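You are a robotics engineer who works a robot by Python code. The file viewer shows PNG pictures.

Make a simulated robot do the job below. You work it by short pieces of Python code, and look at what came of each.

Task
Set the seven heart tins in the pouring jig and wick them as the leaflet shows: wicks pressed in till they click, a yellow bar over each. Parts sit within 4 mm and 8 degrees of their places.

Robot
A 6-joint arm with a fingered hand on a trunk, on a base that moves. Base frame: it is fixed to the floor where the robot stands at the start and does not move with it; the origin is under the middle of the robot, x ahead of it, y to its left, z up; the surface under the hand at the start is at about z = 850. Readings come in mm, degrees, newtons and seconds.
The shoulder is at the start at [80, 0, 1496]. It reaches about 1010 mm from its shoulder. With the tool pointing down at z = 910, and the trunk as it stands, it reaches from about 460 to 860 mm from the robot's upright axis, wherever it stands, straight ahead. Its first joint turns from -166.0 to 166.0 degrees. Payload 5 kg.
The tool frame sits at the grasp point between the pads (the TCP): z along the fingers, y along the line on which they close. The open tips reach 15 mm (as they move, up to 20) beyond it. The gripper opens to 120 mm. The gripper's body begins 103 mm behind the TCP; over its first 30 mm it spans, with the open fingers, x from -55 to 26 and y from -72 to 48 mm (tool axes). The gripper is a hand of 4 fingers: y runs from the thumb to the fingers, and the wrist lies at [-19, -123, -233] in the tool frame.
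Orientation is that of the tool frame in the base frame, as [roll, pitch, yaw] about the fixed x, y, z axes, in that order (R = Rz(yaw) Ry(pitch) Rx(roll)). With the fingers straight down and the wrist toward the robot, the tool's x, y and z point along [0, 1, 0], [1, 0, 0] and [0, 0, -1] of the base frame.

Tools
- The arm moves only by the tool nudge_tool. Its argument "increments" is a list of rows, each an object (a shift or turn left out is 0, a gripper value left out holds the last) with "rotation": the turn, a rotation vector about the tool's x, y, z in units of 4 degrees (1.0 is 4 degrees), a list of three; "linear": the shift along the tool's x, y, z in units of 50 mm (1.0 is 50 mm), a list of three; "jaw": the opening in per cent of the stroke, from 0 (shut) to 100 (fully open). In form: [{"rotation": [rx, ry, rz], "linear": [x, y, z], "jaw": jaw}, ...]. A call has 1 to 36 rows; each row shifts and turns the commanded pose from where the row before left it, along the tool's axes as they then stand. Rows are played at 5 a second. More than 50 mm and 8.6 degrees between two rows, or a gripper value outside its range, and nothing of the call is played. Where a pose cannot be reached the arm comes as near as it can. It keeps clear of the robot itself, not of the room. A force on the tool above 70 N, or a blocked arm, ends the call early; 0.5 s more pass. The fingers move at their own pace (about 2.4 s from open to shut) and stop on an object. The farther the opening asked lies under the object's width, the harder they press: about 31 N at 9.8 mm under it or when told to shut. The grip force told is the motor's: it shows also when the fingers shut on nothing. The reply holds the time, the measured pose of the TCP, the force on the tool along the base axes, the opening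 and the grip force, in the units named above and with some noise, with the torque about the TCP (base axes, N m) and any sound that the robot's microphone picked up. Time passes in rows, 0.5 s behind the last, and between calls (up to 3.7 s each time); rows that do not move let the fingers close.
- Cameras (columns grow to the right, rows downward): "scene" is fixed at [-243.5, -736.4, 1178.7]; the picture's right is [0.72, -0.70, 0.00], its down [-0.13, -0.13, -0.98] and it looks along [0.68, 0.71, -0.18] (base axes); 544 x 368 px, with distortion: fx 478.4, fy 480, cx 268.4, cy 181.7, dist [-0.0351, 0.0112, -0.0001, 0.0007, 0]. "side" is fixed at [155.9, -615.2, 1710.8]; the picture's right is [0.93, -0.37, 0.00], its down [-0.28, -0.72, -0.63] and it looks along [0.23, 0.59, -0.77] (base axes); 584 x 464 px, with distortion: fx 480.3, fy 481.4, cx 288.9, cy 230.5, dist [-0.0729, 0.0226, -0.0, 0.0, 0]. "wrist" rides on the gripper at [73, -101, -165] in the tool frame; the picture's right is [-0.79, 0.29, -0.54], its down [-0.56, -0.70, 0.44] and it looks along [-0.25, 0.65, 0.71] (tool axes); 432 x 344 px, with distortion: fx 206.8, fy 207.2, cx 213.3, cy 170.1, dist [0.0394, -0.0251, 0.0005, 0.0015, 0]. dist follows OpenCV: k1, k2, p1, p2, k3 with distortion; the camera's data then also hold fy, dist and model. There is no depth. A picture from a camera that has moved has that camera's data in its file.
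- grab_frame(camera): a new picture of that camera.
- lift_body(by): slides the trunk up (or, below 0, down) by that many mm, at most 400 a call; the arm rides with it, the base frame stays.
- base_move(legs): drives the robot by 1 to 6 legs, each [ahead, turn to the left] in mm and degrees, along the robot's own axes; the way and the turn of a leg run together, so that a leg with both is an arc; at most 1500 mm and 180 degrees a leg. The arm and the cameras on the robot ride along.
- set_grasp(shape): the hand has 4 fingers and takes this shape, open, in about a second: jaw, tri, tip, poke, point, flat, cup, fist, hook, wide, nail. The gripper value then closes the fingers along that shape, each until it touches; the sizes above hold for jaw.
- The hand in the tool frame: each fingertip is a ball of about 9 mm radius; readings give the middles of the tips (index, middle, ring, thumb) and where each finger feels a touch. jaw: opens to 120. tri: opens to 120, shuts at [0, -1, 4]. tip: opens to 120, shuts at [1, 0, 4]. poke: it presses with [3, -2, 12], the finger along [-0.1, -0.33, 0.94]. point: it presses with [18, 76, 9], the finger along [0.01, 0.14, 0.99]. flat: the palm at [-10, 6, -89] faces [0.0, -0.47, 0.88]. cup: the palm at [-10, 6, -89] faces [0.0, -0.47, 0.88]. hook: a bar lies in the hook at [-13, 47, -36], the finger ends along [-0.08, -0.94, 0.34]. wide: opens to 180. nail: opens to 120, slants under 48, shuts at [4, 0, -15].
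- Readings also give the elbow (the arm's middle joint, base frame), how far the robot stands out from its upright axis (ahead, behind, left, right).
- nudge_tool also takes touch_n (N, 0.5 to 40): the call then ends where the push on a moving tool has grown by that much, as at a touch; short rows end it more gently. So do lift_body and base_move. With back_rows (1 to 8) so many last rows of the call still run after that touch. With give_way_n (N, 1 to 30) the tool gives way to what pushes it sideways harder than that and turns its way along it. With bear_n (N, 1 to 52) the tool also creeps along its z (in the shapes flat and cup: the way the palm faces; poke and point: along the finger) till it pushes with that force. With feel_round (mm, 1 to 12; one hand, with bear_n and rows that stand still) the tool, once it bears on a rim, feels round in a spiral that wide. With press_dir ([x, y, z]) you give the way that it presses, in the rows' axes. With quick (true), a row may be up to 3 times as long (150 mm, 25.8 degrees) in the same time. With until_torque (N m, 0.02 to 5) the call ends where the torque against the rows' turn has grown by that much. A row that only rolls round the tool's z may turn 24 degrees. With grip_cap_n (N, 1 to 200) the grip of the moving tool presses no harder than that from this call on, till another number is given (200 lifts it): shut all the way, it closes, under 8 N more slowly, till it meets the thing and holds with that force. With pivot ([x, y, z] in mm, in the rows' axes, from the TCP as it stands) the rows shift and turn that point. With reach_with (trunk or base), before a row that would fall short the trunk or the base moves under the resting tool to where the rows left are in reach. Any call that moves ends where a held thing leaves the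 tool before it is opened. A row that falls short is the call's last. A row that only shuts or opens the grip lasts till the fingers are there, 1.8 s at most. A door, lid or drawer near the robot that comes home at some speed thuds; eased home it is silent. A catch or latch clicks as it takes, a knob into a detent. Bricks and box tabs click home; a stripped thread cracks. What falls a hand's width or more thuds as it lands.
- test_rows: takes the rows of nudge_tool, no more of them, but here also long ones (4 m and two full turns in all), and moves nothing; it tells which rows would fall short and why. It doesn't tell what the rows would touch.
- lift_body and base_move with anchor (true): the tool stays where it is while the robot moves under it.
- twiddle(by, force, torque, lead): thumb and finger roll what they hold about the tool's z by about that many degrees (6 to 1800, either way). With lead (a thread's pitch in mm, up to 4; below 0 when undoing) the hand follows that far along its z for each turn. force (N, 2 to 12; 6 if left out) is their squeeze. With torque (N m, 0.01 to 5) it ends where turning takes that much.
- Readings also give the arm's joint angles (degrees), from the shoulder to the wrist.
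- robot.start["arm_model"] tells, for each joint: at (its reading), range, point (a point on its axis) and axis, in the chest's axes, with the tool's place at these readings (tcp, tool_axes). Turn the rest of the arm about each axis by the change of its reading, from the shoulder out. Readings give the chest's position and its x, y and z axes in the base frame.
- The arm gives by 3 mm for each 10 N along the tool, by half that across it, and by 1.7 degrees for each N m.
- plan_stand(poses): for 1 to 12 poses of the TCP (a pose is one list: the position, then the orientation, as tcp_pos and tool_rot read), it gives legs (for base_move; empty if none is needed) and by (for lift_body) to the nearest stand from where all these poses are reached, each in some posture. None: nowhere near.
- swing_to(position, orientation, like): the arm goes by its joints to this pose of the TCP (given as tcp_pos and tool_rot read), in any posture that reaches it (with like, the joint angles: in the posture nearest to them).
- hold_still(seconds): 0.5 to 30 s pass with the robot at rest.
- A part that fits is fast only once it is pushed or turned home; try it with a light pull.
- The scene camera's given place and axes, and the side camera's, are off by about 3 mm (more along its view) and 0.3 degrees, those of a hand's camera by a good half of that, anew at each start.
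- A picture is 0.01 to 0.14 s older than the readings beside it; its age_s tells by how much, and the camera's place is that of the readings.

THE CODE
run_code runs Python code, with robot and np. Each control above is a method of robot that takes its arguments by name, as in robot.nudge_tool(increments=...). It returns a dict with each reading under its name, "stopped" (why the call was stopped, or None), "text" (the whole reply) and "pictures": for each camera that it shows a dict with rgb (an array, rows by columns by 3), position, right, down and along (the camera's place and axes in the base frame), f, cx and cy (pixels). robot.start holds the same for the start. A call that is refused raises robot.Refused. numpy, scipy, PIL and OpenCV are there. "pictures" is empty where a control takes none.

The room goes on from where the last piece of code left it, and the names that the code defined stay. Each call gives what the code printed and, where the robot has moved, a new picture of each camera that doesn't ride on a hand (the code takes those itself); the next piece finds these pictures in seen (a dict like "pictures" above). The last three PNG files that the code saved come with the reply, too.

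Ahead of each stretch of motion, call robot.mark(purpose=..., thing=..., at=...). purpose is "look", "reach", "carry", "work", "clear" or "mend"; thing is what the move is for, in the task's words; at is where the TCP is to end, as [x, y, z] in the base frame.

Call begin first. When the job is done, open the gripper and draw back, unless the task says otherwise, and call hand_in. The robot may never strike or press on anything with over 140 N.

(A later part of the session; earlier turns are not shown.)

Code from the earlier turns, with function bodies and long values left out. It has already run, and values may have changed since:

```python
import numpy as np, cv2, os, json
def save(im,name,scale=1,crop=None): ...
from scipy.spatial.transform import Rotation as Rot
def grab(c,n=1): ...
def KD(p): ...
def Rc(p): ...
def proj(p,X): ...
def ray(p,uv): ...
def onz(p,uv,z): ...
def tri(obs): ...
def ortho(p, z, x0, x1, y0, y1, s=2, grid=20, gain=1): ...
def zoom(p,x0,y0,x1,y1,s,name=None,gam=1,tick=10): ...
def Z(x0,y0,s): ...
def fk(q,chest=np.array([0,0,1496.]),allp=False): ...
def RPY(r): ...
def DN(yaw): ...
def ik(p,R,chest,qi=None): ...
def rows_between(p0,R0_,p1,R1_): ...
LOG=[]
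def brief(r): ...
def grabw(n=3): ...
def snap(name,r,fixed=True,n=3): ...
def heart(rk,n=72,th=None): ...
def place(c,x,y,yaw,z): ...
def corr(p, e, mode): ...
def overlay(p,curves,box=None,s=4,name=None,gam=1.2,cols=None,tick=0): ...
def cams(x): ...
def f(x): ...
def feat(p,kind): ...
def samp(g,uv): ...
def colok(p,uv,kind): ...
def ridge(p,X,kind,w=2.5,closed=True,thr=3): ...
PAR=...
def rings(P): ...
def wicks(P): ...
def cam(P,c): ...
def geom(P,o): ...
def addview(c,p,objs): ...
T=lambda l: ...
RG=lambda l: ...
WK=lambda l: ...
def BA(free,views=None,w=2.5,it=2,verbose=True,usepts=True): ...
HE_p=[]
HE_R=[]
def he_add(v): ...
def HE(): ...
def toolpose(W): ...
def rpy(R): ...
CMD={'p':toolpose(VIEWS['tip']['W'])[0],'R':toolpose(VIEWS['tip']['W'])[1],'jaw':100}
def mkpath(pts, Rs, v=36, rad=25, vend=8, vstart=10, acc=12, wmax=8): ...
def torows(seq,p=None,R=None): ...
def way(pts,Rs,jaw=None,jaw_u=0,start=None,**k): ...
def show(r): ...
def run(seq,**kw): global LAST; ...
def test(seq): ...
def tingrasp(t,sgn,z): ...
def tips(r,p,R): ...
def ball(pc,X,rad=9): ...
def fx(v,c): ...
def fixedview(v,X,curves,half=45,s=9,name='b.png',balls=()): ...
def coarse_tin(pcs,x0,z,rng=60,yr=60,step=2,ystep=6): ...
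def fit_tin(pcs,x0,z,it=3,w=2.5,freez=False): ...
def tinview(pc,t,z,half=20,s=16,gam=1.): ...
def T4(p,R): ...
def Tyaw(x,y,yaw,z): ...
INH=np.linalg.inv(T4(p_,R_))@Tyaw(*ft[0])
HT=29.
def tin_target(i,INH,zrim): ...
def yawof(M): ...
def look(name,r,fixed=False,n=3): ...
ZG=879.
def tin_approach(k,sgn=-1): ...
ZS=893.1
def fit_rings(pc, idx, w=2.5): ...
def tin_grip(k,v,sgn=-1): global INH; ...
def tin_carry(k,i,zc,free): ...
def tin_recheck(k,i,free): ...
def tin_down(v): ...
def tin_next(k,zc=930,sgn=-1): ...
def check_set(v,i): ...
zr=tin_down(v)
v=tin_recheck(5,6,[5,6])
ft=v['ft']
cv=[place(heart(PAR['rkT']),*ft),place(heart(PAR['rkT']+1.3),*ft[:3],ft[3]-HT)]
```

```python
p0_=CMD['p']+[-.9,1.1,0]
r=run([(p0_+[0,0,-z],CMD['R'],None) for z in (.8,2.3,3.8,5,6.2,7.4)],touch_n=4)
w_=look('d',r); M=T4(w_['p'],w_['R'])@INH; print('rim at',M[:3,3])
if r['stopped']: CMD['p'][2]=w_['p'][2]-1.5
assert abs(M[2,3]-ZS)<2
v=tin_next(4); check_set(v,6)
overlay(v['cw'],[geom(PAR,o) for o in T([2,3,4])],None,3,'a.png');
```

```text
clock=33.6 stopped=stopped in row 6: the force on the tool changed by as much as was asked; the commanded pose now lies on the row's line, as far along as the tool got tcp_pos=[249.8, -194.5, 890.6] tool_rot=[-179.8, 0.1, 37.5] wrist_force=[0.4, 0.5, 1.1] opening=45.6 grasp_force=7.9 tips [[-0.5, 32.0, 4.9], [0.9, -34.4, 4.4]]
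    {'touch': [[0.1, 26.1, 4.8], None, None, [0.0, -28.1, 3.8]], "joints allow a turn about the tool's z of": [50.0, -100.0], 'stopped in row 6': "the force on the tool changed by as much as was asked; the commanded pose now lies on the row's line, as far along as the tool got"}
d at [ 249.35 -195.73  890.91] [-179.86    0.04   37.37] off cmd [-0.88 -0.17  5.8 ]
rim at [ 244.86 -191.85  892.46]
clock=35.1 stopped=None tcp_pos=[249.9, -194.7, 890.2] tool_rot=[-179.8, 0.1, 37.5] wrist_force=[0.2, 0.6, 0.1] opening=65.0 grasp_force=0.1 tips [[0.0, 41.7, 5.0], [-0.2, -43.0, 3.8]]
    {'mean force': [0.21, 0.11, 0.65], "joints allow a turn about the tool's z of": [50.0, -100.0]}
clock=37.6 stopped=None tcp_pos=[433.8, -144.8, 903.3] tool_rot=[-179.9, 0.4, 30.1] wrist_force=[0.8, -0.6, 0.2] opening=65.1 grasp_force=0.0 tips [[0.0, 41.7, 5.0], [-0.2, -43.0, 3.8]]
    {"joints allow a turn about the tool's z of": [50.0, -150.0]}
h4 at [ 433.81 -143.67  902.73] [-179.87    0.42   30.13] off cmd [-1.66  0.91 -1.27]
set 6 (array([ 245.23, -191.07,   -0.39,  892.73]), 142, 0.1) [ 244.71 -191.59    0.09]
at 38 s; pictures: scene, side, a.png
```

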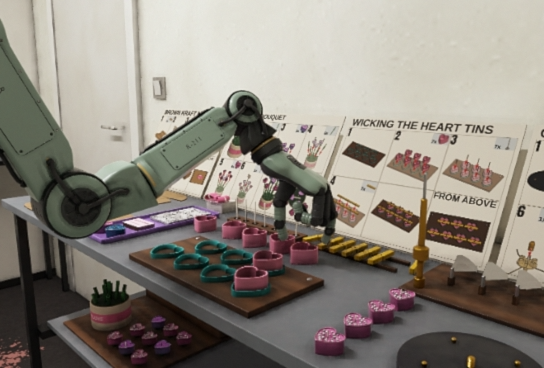

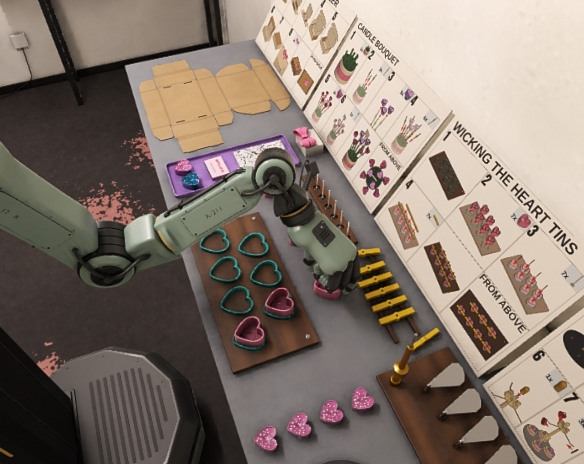

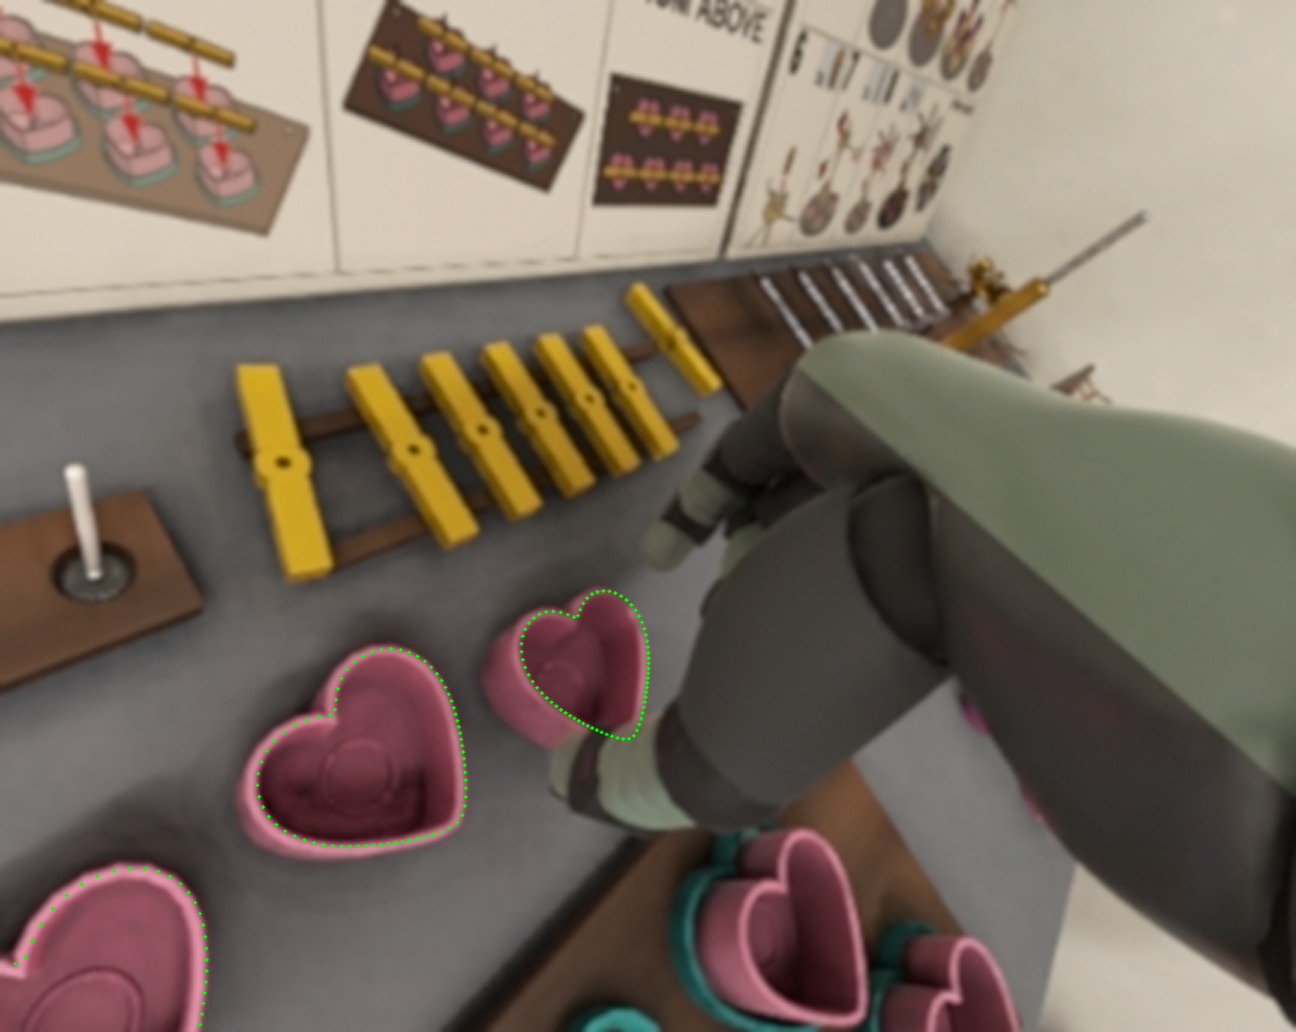

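```python
HIST=[]
_run0=run
def run(seq,**kw):
    st=(CMD['p'].copy(),CMD['R'].copy()); r=_run0(seq,**kw); HIST.append(dict(start=st,seq=seq,kw=kw,r=LOG[-1],meas=None)); return r
_look0=look
def look(name,r,fixed=False,n=3):
    v=_look0(name,r,fixed,n)
    if HIST: HIST[-1]['meas']=(v['p'],v['R'])
    return v
def tin_down(v):
    i=v['i']; tgt=rings(PAR)[i]; dxy=(tgt[:2]+v['dr']*.5-v['ft'][:2])*.7; dyaw=tgt[2]-v['ft'][2]; dz=v['ft'][3]-ZS
    print('corr',dxy,dyaw,dz); assert np.linalg.norm(dxy)<4 and abs(dyaw)<4
    Rn=Rot.from_euler('z',dyaw*.6,degrees=True).as_matrix()@CMD['R']; p0_=CMD['p']+np.r_[dxy,0]
    n=int(np.ceil((dz-3)/4.9)); zs=list(np.linspace(0,dz-3,n+1)[1:])+[dz-1.5,dz-.3,dz+.9,dz+2.1,dz+3.3]
    seq=[(p0_+[0,0,-z],Rn,None) for z in zs]; off=v['p']-CMD['p']
    r=run(seq,touch_n=4)
    w_=look('d',r); HE_p.pop();HE_R.pop(); M=T4(w_['p'],w_['R'])@INH; print('rim at',M[:3,3])
    if r['stopped']: CMD['p'][2]=w_['p'][2]-.7
    return M[2,3]
addview('W7',v['W'],T([2,3,4])+WK([6])+[('set',2),('set',6)])
v=tin_grip(4,v)
v=tin_carry(4,5,933,[4,5,1])
zr=tin_down(v); assert abs(zr-ZS)<2
v=tin_next(3); check_set(v,5)
overlay(v['cw'],[geom(PAR,o) for o in T([1,2,3])],None,3,'a.png');
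```

```text
tin 4 (array([ 431.89, -138.13,   -7.89,  881.15]), 61, 0.11) [ 431.61 -140.11   -7.89]
clock=40.0 stopped=None tcp_pos=[436.2, -143.7, 880.9] tool_rot=[-179.9, 0.4, 30.1] wrist_force=[-0.8, 0.3, -0.1] opening=47.7 grasp_force=7.5 tips [[-0.1, 31.9, 4.9], [0.2, -35.7, 2.7]]
    {'touch': [[-1.1, 25.4, 4.7], None, None, [-1.6, -27.2, 2.8]], "joints allow a turn about the tool's z of": [50.0, -190.0]}
c4 at [ 436.58 -143.85  880.04] [-179.93    0.44   30.03] off cmd [0.14 0.19 0.15]
held (array([ 432.17, -139.58,   -8.22,  881.15]), 36, 0.1)
[-1.7  -5.9  -1.09]
clock=42.4 stopped=None tcp_pos=[248.2, -113.3, 910.1] tool_rot=[-179.9, 0.5, 38.4] wrist_force=[0.3, 0.2, -0.1] opening=47.7 grasp_force=7.4 tips [[-0.1, 31.9, 4.9], [0.2, -35.7, 2.7]]
    {'touch': [[-2.3, 25.1, 4.9], None, None, [-0.8, -27.4, 2.9]], "joints allow a turn about the tool's z of": [30.0, -100.0]}
p4 at [ 249.09 -114.53  911.35] [-179.85    0.54   38.44] off cmd [-0.47 -1.36  1.36]
pred [ 244.11 -110.96    0.19] fit (array([ 243.89, -111.55,   -0.37,  912.47]), 39, 0.12) ring [ 244.58 -109.59    0.09] ring shift (array([ 1.74, -1.21]), 155)
corr [1.1  0.96] 0.45603995335537617 19.372168316352145
clock=44.8 stopped=stopped in row 9: the force on the tool changed by as much as was asked; the commanded pose now lies on the row's line, as far along as the tool got tcp_pos=[251.1, -111.2, 890.8] tool_rot=[-180.0, 0.5, 38.3] wrist_force=[0.2, 0.4, 1.2] opening=48.1 grasp_force=7.9 tips [[0.3, 30.4, 3.8], [0.2, -35.7, 2.7]]
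    {'touch': [[-1.8, 24.7, 4.0], None, None, [-0.9, -27.2, 3.3]], "joints allow a turn about the tool's z of": [30.0, -110.0], 'stopped in row 9': "the force on the tool changed by as much as was asked; the commanded pose now lies on the row's line, as far along as the tool got"}
d at [ 250.78 -112.32  891.08] [-179.93    0.48   38.42] off cmd [ 0.12 -0.12  3.77]
rim at [ 245.79 -108.75  892.2 ]
clock=46.4 stopped=None tcp_pos=[251.1, -111.3, 890.4] tool_rot=[-180.0, 0.5, 38.3] wrist_force=[0.3, -0.1, 0.1] opening=64.5 grasp_force=0.1 tips [[-0.8, 40.8, 4.5], [-0.3, -42.5, 3.7]]
    {'mean force': [-0.08, 0.15, 0.49], "joints allow a turn about the tool's z of": [30.0, -110.0]}
clock=48.7 stopped=None tcp_pos=[448.4, -68.3, 905.1] tool_rot=[-179.9, 0.1, 56.7] wrist_force=[0.2, 0.6, 0.3] opening=64.5 grasp_force=0.1 tips [[-0.8, 40.8, 4.5], [-0.3, -42.5, 3.7]]
    {"joints allow a turn about the tool's z of": [70.0, -130.0]}
h3 at [449.03 -68.18 904.55] [-179.78    0.15   56.72] off cmd [-1.3   2.07  0.55]
set 5 (array([ 243.74, -108.91,   -0.76,  892.96]), 139, 0.08) [ 244.58 -109.59    0.09]
at 49 s; pictures: scene, side, b.png, a.png
```

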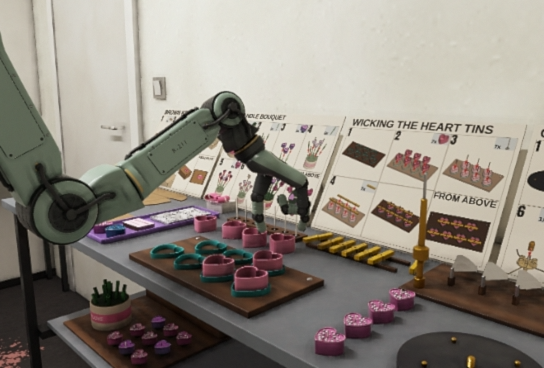

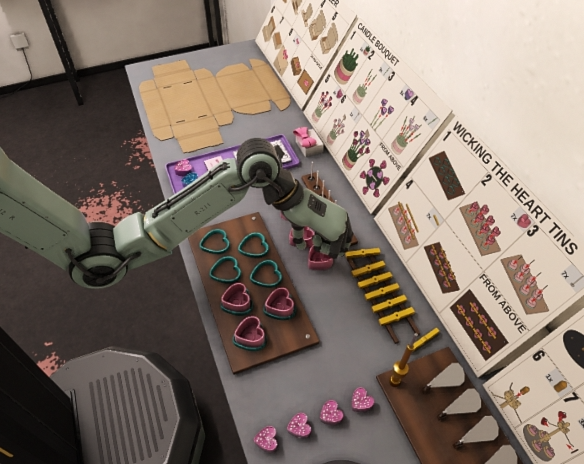

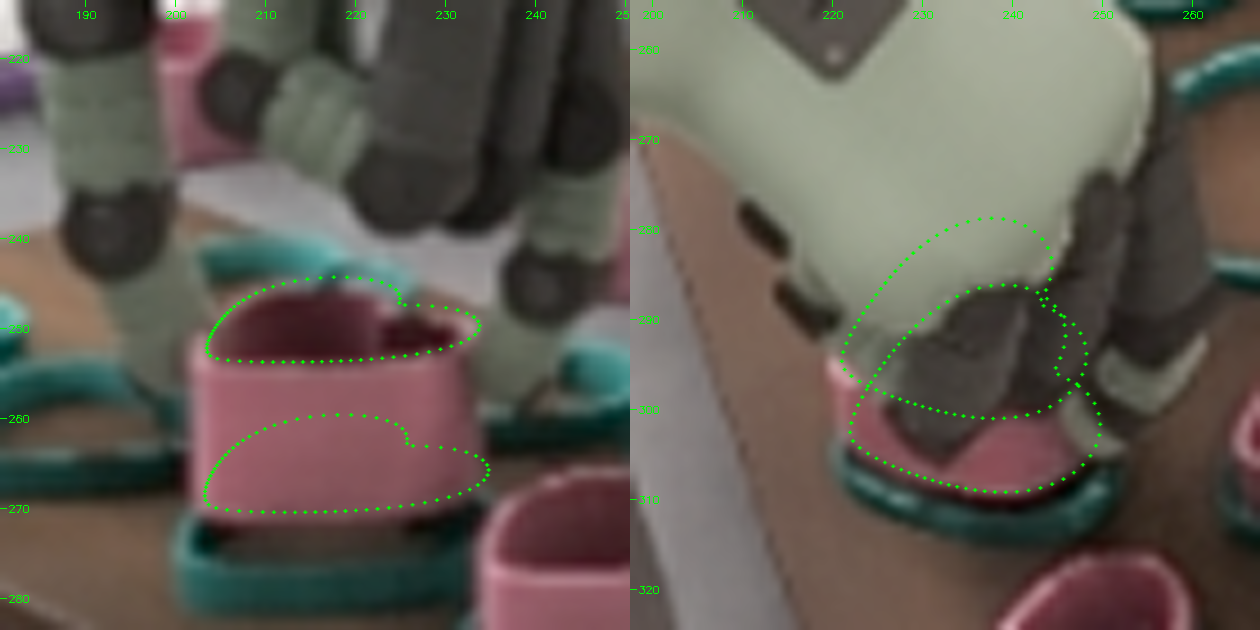

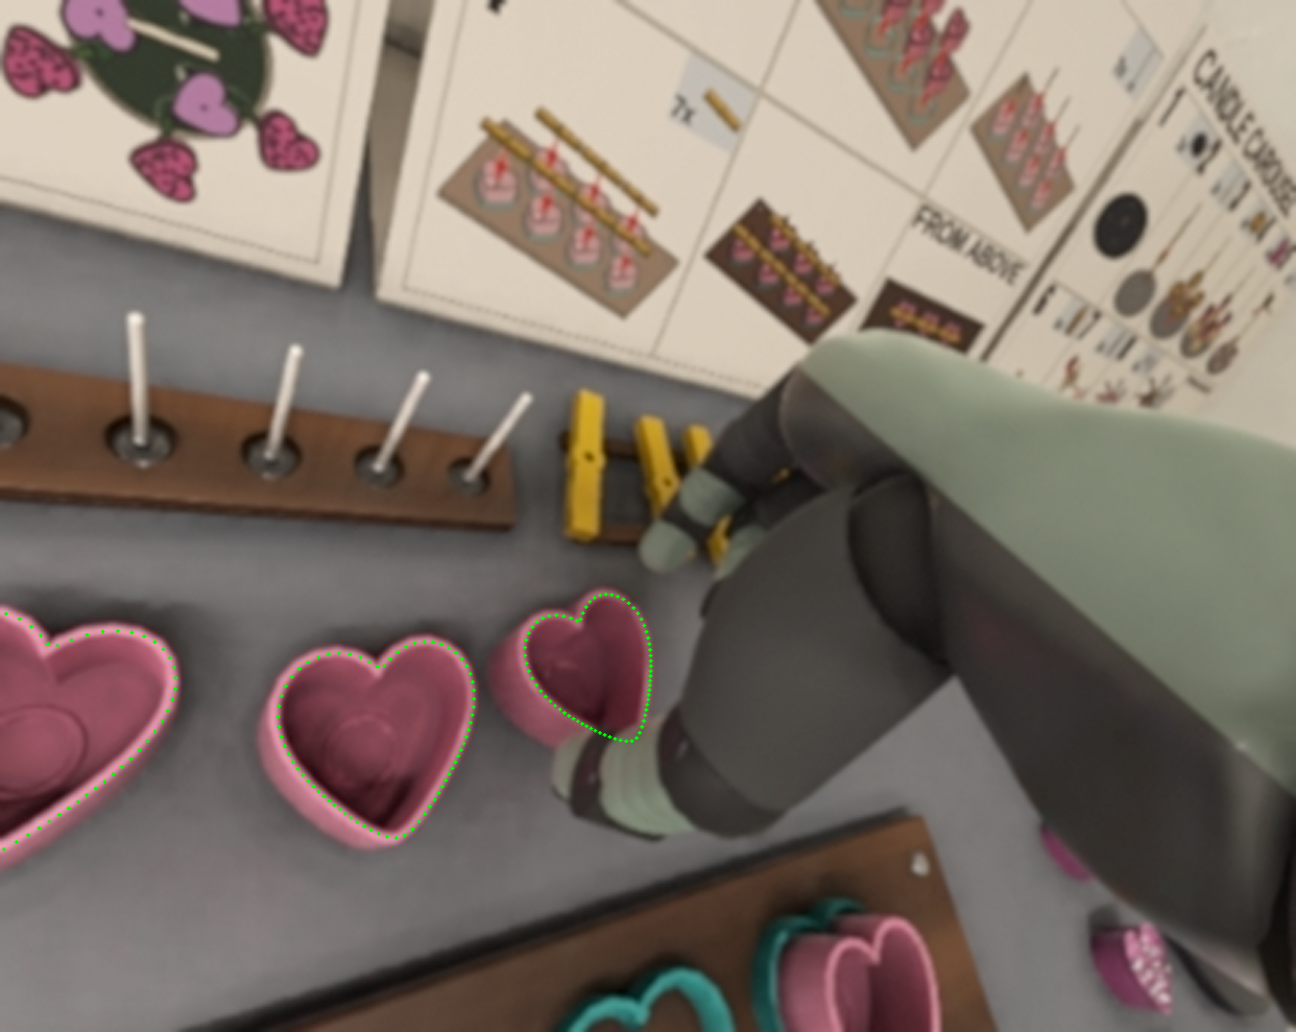

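```python
addview('W8',v['W'],T([1,2,3])+WK([3,4,5,6])+[('set',2)])
v=tin_grip(3,v)
v=tin_carry(3,1,920,[0,1,4])
zr=tin_down(v); assert abs(zr-ZS)<2
v=tin_next(2,zc=925); check_set(v,1)
overlay(v['cw'],[geom(PAR,o) for o in T([0,1,2])],None,2,'a.png');
```

```text
tin 3 (array([444.96, -67.12,  18.84, 881.15]), 63, 0.06) [444.87 -68.    18.87]
clock=51.2 stopped=None tcp_pos=[448.2, -68.9, 878.9] tool_rot=[-180.0, 0.1, 56.7] wrist_force=[0.2, 0.3, -0.2] opening=46.7 grasp_force=8.1 tips [[-0.7, 32.0, 4.8], [0.6, -36.1, 3.4]]
    {'touch': [[-1.2, 25.6, 5.1], None, None, [-0.4, -27.6, 3.5]], "joints allow a turn about the tool's z of": [70.0, -170.0]}
c3 at [449.43 -69.24 879.43] [-179.95    0.08   56.73] off cmd [-1.59  1.6   0.81]
held (array([444.4 , -66.9 ,  18.05, 881.15]), 40, 0.07)
[-0.81 -5.49 -1.72]
clock=53.3 stopped=None tcp_pos=[325.6, -72.4, 909.4] tool_rot=[179.9, 0.0, 38.9] wrist_force=[-0.3, -1.0, -0.1] opening=47.4 grasp_force=8.7 tips [[0.6, 31.8, 5.3], [0.6, -36.1, 3.4]]
    {'touch': [[-1.2, 24.8, 4.9], None, None, [0.0, -28.4, 2.9]], "joints allow a turn about the tool's z of": [30.0, -120.0]}
p3 at [326.1  -69.9  907.78] [179.98  -0.03  38.86] off cmd [ 0.66  2.35 -1.6 ]
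pred [322.02 -66.13   0.17] fit (array([321.63, -65.61,   0.42, 909.49]), 40, 0.11) ring [321.37 -68.47   0.09] ring shift (array([1.99, 1.8 ]), 142)
corr [ 0.52 -1.37] -0.3351265800675623 16.390723181630847
clock=55.4 stopped=None tcp_pos=[325.1, -72.2, 891.3] tool_rot=[-180.0, 0.0, 38.9] wrist_force=[1.2, 0.6, 2.5] opening=47.4 grasp_force=7.4 tips [[-0.1, 32.4, 5.4], [0.6, -36.1, 3.4]]
    {'touch': [[-1.2, 25.4, 5.2], None, None, [0.2, -27.9, 3.5]], "joints allow a turn about the tool's z of": [30.0, -120.0]}
d at [324.86 -71.96 891.26] [-179.99   -0.08   38.82] off cmd [-1.1   1.66  1.58]
rim at [320.79 -68.19 892.98]
clock=57.0 stopped=None tcp_pos=[324.5, -72.4, 891.8] tool_rot=[-180.0, 0.0, 38.9] wrist_force=[0.6, -0.1, 1.3] opening=65.1 grasp_force=0.0 tips [[-0.3, 41.4, 4.7], [-0.2, -43.6, 4.0]]
    {'mean force': [0.31, 0.18, 0.76], "joints allow a turn about the tool's z of": [30.0, -120.0]}
clock=59.0 stopped=None tcp_pos=[436.0, 0.1, 901.8] tool_rot=[-180.0, 0.1, 43.6] wrist_force=[0.0, -0.2, 0.6] opening=65.2 grasp_force=0.0 tips [[-0.3, 41.4, 4.7], [-0.2, -43.6, 4.0]]
    {"joints allow a turn about the tool's z of": [40.0, -150.0]}
h2 at [437.17  -0.57 902.16] [179.99   0.07  43.57] off cmd [ 0.97 -1.12 -1.84]
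set 1 (array([320.22, -68.37,   0.7 , 893.2 ]), 145, 0.1) [321.37 -68.47   0.09]
at 59 s; pictures: scene, side, b.png, a.png
```

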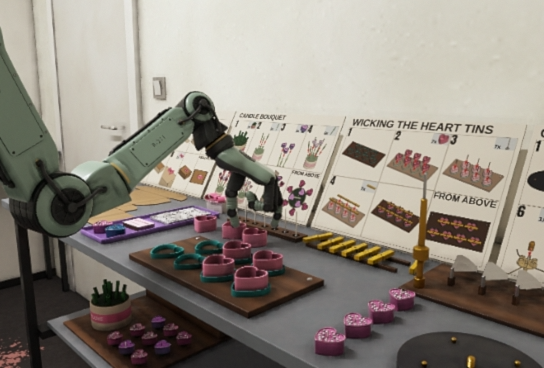

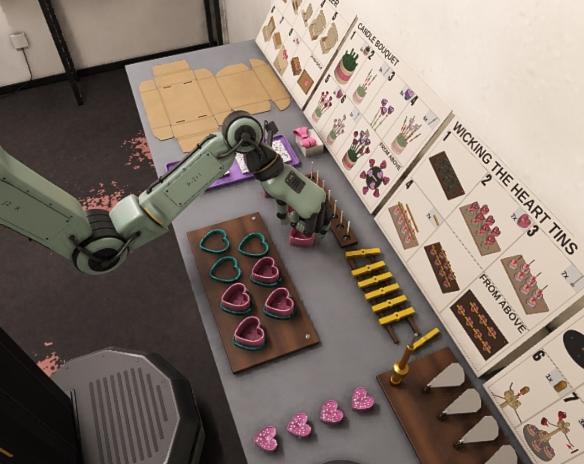

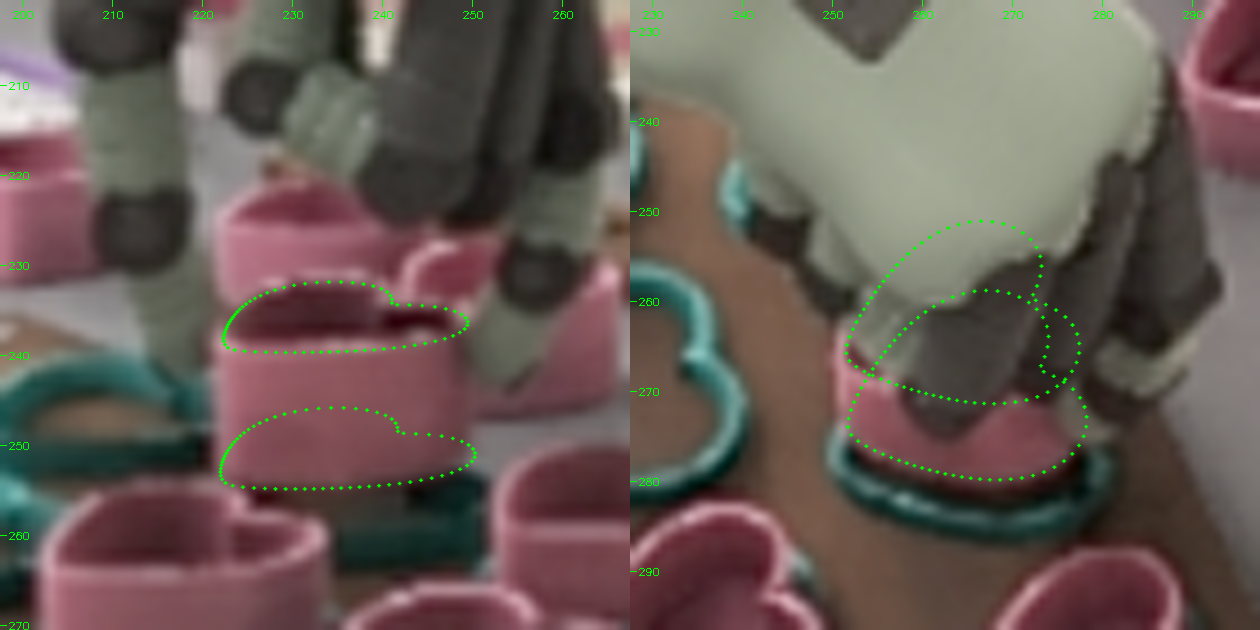

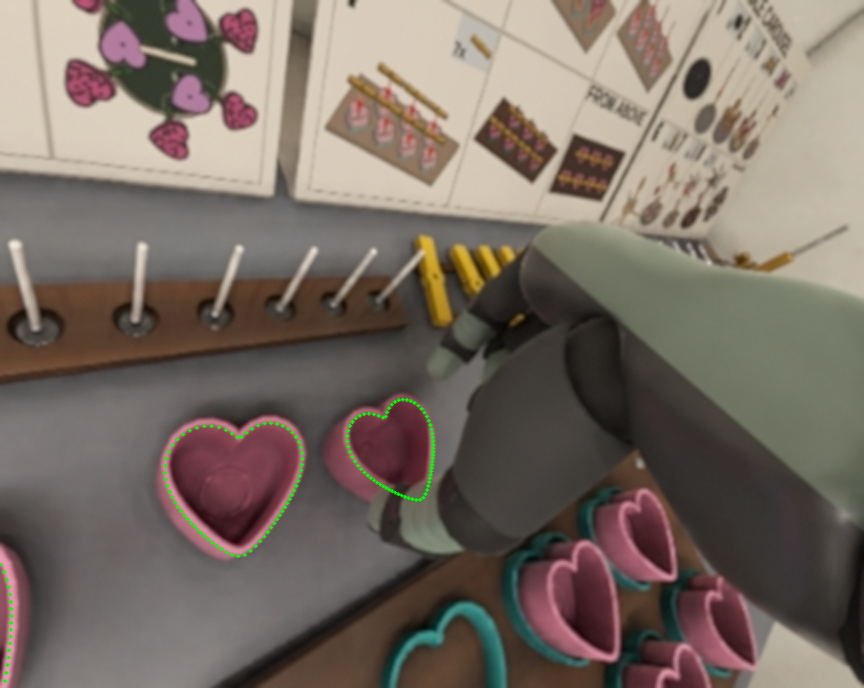

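```python
addview('W9',v['W'],T([1,2])+WK([1,2,3,4,5,6])+[('set',2),('set',1),('set',6)]+RG([0]))
v=tin_grip(2,v)
v=tin_carry(2,4,933,[0,3,4])
zr=tin_down(v); assert abs(zr-ZS)<2
v=tin_next(1,zc=928); check_set(v,4)
addview('W10',v['W'],T([0,1])+WK(range(7))+RG([0]))
v=tin_grip(1,v)
v=tin_carry(1,3,920,[0,3])
zr=tin_down(v); assert abs(zr-ZS)<2
v=tin_next(0,zc=925); check_set(v,3)
overlay(v['cw'],[geom(PAR,o) for o in T([0])],None,2,'a.png');
```

```text
tin 2 (array([432.93,   3.82,   5.12, 881.15]), 60, 0.08) [431.41   4.     5.44]
clock=61.3 stopped=None tcp_pos=[436.7, 1.4, 879.7] tool_rot=[-180.0, 0.0, 43.6] wrist_force=[0.3, 0.1, 0.0] opening=47.0 grasp_force=7.9 tips [[0.1, 31.8, 5.3], [-0.6, -34.6, 4.2]]
    {'touch': [[-2.2, 25.4, 4.8], None, None, [-1.6, -27.3, 3.0]], "joints allow a turn about the tool's z of": [50.0, -160.0]}
c2 at [436.61   0.39 880.63] [179.94  -0.    43.57] off cmd [ 0.15 -0.6   0.34]
held (array([431.43,   2.58,   4.05, 881.15]), 36, 0.09)
[-2.24 -5.16 -0.52]
clock=63.7 stopped=None tcp_pos=[247.7, -29.7, 913.5] tool_rot=[179.8, 0.2, 39.8] wrist_force=[0.2, -0.3, 0.0] opening=45.5 grasp_force=7.6 tips [[0.1, 31.8, 5.3], [-0.1, -34.1, 4.2]]
    {'touch': [[-1.5, 25.8, 4.8], None, None, [-1.1, -26.2, 4.8]], "joints allow a turn about the tool's z of": [20.0, -110.0]}
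p2 at [248.48 -29.87 911.56] [179.74   0.15  39.75] off cmd [-1.    0.26  0.98]
pred [243.46 -27.34   0.24] fit (array([243.26, -26.91,  -0.05, 912.06]), 36, 0.15) ring [244.46 -27.58   0.09] ring shift (array([1.24, 1.37]), 173)
corr [1.27 0.01] 0.1350575092789012 18.963802523871777
clock=65.3 stopped=stopped in row 6: the force on the tool changed by as much as was asked; the commanded pose now lies on the row's line, as far along as the tool got tcp_pos=[249.1, -31.5, 897.5] tool_rot=[179.8, 0.2, 39.8] wrist_force=[0.2, 0.2, -0.2] opening=46.7 grasp_force=8.0 tips [[0.5, 31.1, 4.6], [-0.7, -35.2, 3.1]]
    {'touch': [[-2.4, 25.0, 4.9], None, None, [-0.6, -26.3, 2.3]], "joints allow a turn about the tool's z of": [20.0, -110.0], 'stopped in row 6': "the force on the tool changed by as much as was asked; the commanded pose now lies on the row's line, as far along as the tool got"}
d at [249.64 -30.2  897.06] [179.76   0.17  39.81] off cmd [-1.11 -0.08  8.74]
rim at [244.61 -27.67 897.57]
Traceback (most recent call last):
  File "code30", line 5, in <module>
    zr=tin_down(v); assert abs(zr-ZS)<2
                           ^^^^^^^^^^^^
AssertionError
at 65 s; pictures: scene, side, a.png, b.png
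```

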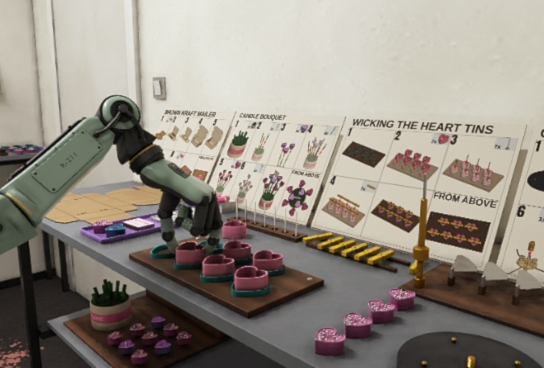

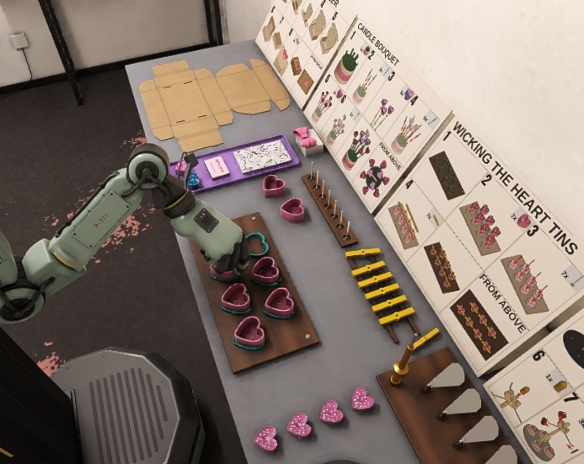

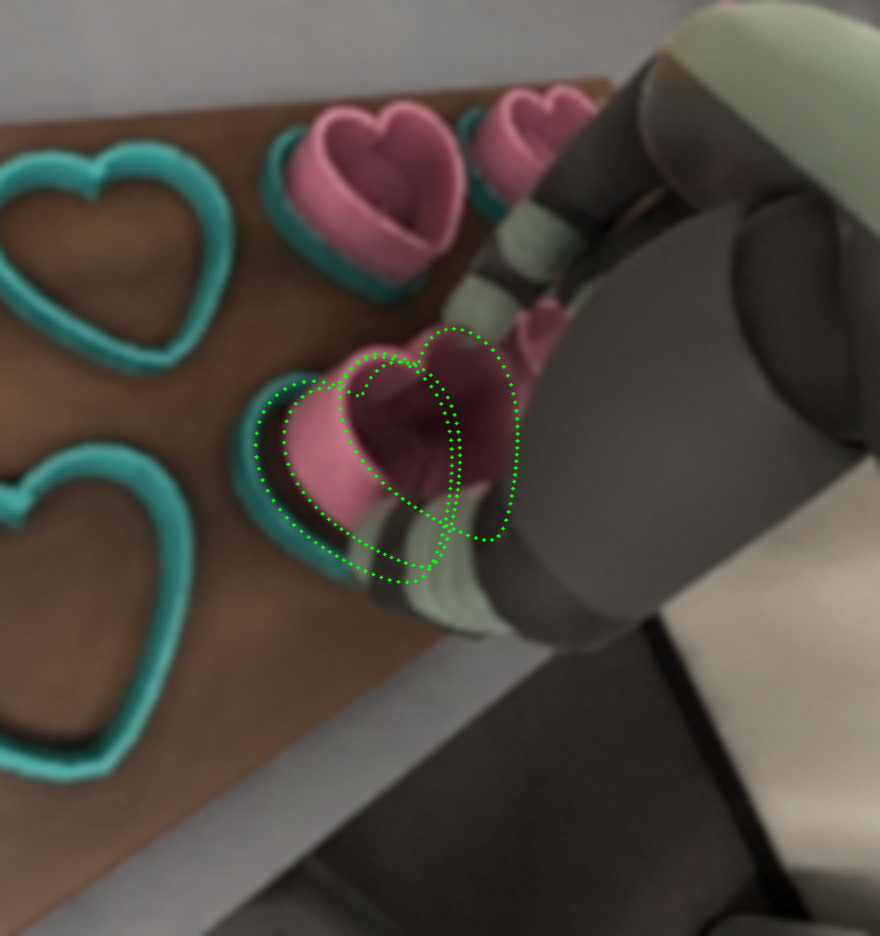

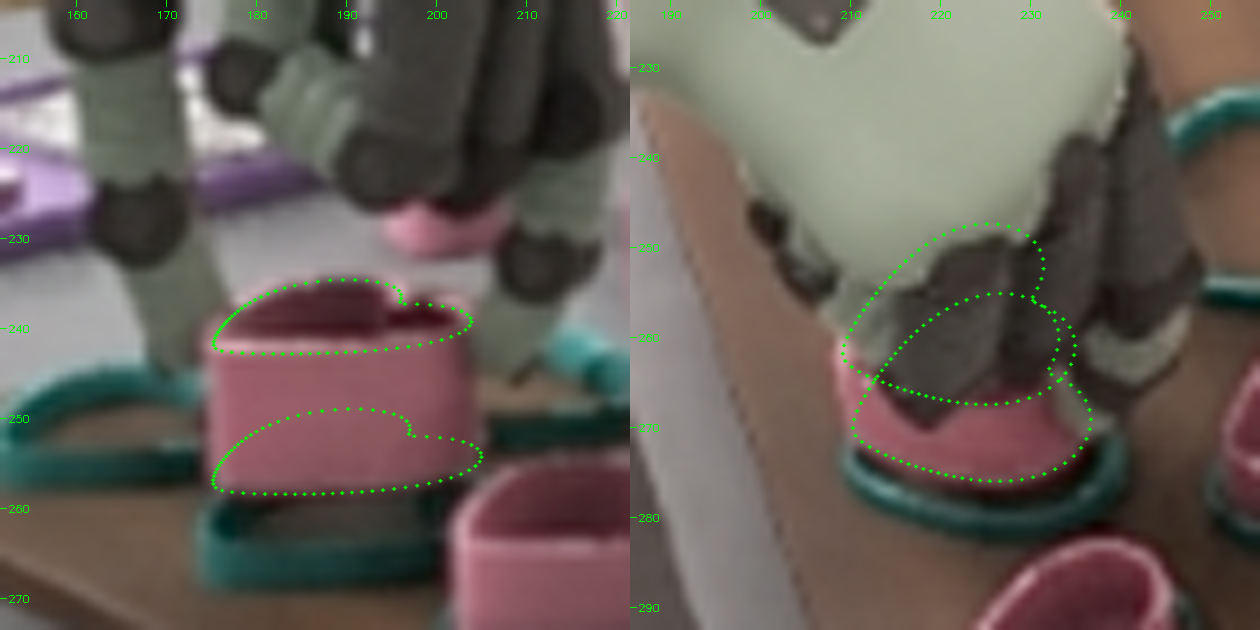

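```python
v=tin_recheck(2,4,[0,3]); ft=v['ft']
cv=[place(heart(PAR['rkT']),*ft)]
overlay(v['cw'],cv[:1]+[geom(PAR,('ring',4)),geom(PAR,('ring',3))],(100,160,260,310),7,'a.png'); fixedview(v,np.r_[ft[:2],885],cv[:1],half=30,s=13)
print(fit_tin([fx(v,'S'),v['cw']],ft[:3],ft[3],freez=True))
```

```text
q2 at [249.64 -30.2  897.06] [179.76   0.17  39.81] off cmd [-1.11 -0.08  0.7 ]
pred [244.61 -27.67   0.3 ] fit (array([244.07, -28.27,   0.64, 897.57]), 38, 0.08) ring [244.46 -27.58   0.09] ring shift (array([0.83, 0.6 ]), 146) scene (array([225.09, -55.49,   3.9 , 908.91]), 45, 0.16)
(array([243.9 , -27.97,  -0.02, 897.79]), 82, 0.13)
at 65 s; pictures: a.png, b.png
```

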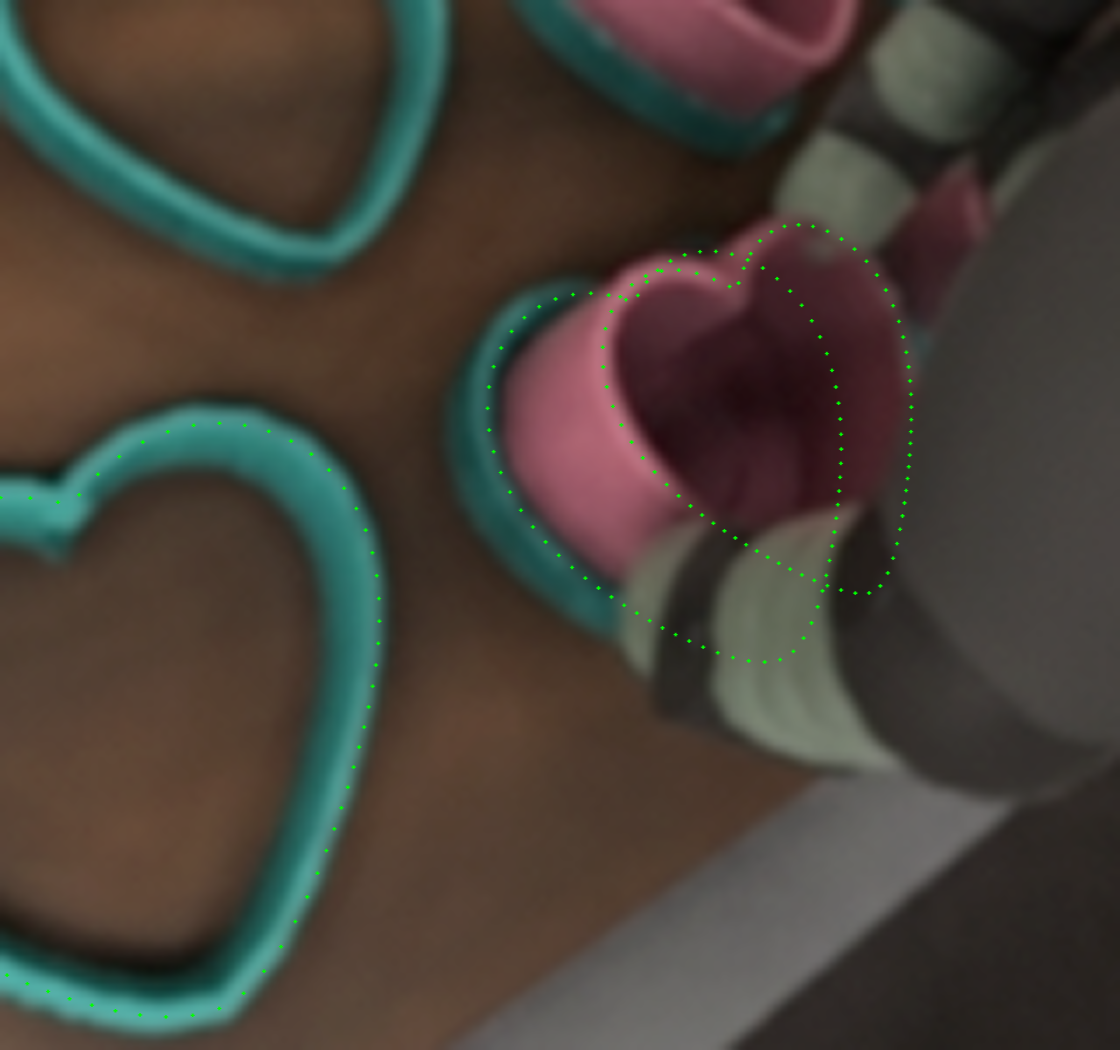

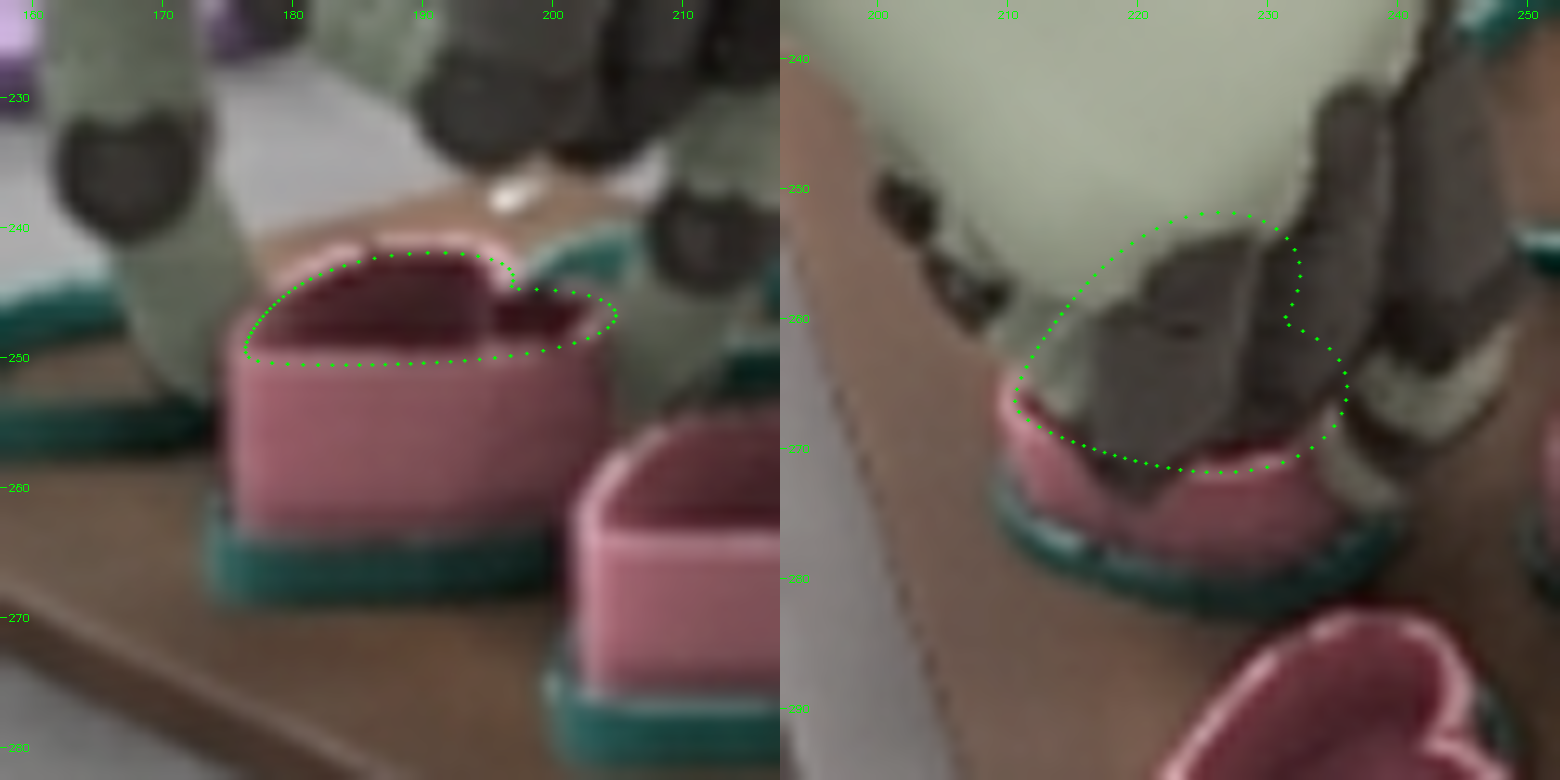

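```python
p0_=CMD['p']+[.6,1.3,0]
r=run([(p0_+[0,0,-z],CMD['R'],None) for z in (.5,2.2,3.8,5,6.2,7.4)],touch_n=5)
w_=look('d',r); M=T4(w_['p'],w_['R'])@INH; print('rim at',M[:3,3])
if r['stopped']: CMD['p'][2]=w_['p'][2]-.7
assert abs(M[2,3]-ZS)<2
v=tin_next(1,zc=928); check_set(v,4)
addview('W10',v['W'],T([0,1])+WK(range(7))+RG([0]))
def tin_down(v):
    i=v['i']; tgt=rings(PAR)[i]; dxy=(tgt[:2]+v['dr']*.6+[0,.4]-v['ft'][:2])*.8; dyaw=tgt[2]-v['ft'][2]; dz=v['ft'][3]-ZS
    print('corr',dxy,dyaw,dz); assert np.linalg.norm(dxy)<4 and abs(dyaw)<4
    Rn=Rot.from_euler('z',dyaw*.6,degrees=True).as_matrix()@CMD['R']; p0_=CMD['p']+np.r_[dxy,0]
    n=int(np.ceil((dz-3)/4.9)); zs=list(np.linspace(0,dz-3,n+1)[1:])+[dz-1.5,dz-.3,dz+.9,dz+2.1,dz+3.3]
    seq=[(p0_+[0,0,-z],Rn,None) for z in zs]; off=v['p']-CMD['p']
    r=run(seq,touch_n=6)
    w_=look('d',r); HE_p.pop();HE_R.pop(); M=T4(w_['p'],w_['R'])@INH; print('rim at',M[:3,3])
    if r['stopped']: CMD['p'][2]=w_['p'][2]-.7
    return M[2,3]
ZG=878
v=tin_grip(1,v)
v=tin_carry(1,3,920,[0,3])
zr=tin_down(v); assert abs(zr-ZS)<2
v=tin_next(0,zc=925); check_set(v,3)
overlay(v['cw'],[geom(PAR,o) for o in T([0])],None,2,'a.png');
```

```text
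clock=67.0 stopped=None tcp_pos=[250.0, -28.4, 891.6] tool_rot=[179.7, 0.2, 39.8] wrist_force=[-0.9, -1.2, 2.4] opening=46.9 grasp_force=8.4 tips [[-0.2, 32.1, 4.1], [-1.4, -34.1, 3.0]]
    {'touch': [[-1.7, 25.2, 4.6], None, None, [-1.3, -27.7, 3.5]], "joints allow a turn about the tool's z of": [20.0, -120.0]}
d at [250.23 -27.43 891.43] [179.7    0.22  39.72] off cmd [-1.12  1.39  2.46]
rim at [245.21 -24.89 891.93]
clock=68.5 stopped=None tcp_pos=[248.3, -28.0, 889.9] tool_rot=[179.8, 0.2, 39.8] wrist_force=[0.0, 0.0, 0.1] opening=64.1 grasp_force=0.0 tips [[0.2, 41.1, 4.8], [-0.1, -42.6, 3.5]]
    {'mean force': [0.2, -0.17, 0.91], "joints allow a turn about the tool's z of": [20.0, -120.0]}
clock=71.1 stopped=None tcp_pos=[442.3, 80.3, 905.3] tool_rot=[-179.9, 0.2, 25.7] wrist_force=[-0.3, 0.3, 0.5] opening=64.2 grasp_force=0.0 tips [[0.2, 41.1, 4.8], [-0.1, -42.6, 3.5]]
    {"joints allow a turn about the tool's z of": [20.0, -180.0]}
h1 at [442.39  80.3  905.01] [-179.94    0.22   25.69] off cmd [-2.11  4.24  1.01]
set 4 (array([243.44, -26.73,   0.42, 892.81]), 133, 0.09) [244.46 -27.58   0.09]
tin 1 (array([441.66,  81.32, -12.37, 881.15]), 67, 0.05) [440.99  80.8  -12.28]
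clock=73.6 stopped=None tcp_pos=[443.6, 75.8, 877.8] tool_rot=[-179.9, 0.2, 25.7] wrist_force=[-0.6, 0.6, 0.5] opening=45.8 grasp_force=8.0 tips [[-0.2, 32.3, 5.5], [0.2, -35.1, 2.9]]
    {'touch': [[0.6, 24.7, 5.3], None, None, [-0.1, -26.0, 3.2]], "joints allow a turn about the tool's z of": [30.0, -220.0]}
c1 at [444.9   76.23 878.1 ] [-179.9     0.2    25.63] off cmd [-0.99  2.05  0.81]
held (array([442.14,  81.13, -12.63, 881.15]), 39, 0.13)
[-0.38 -5.61 -3.03]
clock=76.0 stopped=None tcp_pos=[246.7, 51.3, 909.1] tool_rot=[-179.9, 0.0, 38.5] wrist_force=[-0.3, 0.0, -0.6] opening=45.0 grasp_force=7.9 tips [[-0.2, 32.3, 5.5], [0.2, -35.1, 2.9]]
    {'touch': [[-0.1, 25.3, 4.5], None, None, [-0.4, -27.0, 3.4]], "joints allow a turn about the tool's z of": [0.0, -120.0]}
p1 at [246.79  51.84 909.56] [-179.89    0.19   38.43] off cmd [-1.31  1.59  1.5 ]
pred [243.02  56.     0.18] fit (array([242.67,  56.34,   0.25, 912.6 ]), 42, 0.13) ring [244.34  54.42   0.09] ring shift (array([1.34, 0.07]), 100)
corr [ 1.98 -1.18] -0.1684966493989576 19.50319035849816
clock=78.5 stopped=stopped in row 9: the force on the tool changed by as much as was asked; the commanded pose now lies on the row's line, as far along as the tool got tcp_pos=[249.4, 50.0, 889.3] tool_rot=[180.0, 0.0, 38.5] wrist_force=[0.6, 0.6, 1.1] opening=45.3 grasp_force=7.9 tips [[0.7, 31.6, 5.1], [0.2, -35.1, 2.9]]
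    {'touch': [[0.4, 25.7, 5.5], None, None, [-0.9, -27.4, 3.5]], "joints allow a turn about the tool's z of": [10.0, -130.0], 'stopped in row 9': "the force on the tool changed by as much as was asked; the commanded pose now lies on the row's line, as far along as the tool got"}
d at [248.32  49.12 889.95] [-179.98    0.15   38.38] off cmd [-1.76  0.05  4.7 ]
rim at [244.55  53.28 892.99]
clock=80.1 stopped=None tcp_pos=[249.6, 50.3, 889.7] tool_rot=[-179.9, 0.0, 38.5] wrist_force=[-0.3, -0.4, 0.2] opening=66.4 grasp_force=0.1 tips [[-0.4, 42.3, 5.4], [-1.1, -42.2, 3.8]]
    {'mean force': [0.29, -0.2, 0.6], "joints allow a turn about the tool's z of": [10.0, -130.0]}
clock=82.7 stopped=None tcp_pos=[427.4, 167.7, 901.3] tool_rot=[-179.8, 0.1, 66.4] wrist_force=[0.1, 0.8, -0.3] opening=65.7 grasp_force=0.1 tips [[-0.3, 41.6, 5.4], [-1.1, -42.2, 3.8]]
    {"joints allow a turn about the tool's z of": [50.0, -150.0]}
h0 at [427.8  166.7  902.46] [-179.78    0.14   66.45] off cmd [-1.97 -1.32 -0.54]
set 3 (array([244.25,  53.44,   0.68, 893.33]), 139, 0.11) [244.34  54.42   0.09]
at 83 s; pictures: scene, side, b.png, a.png
```

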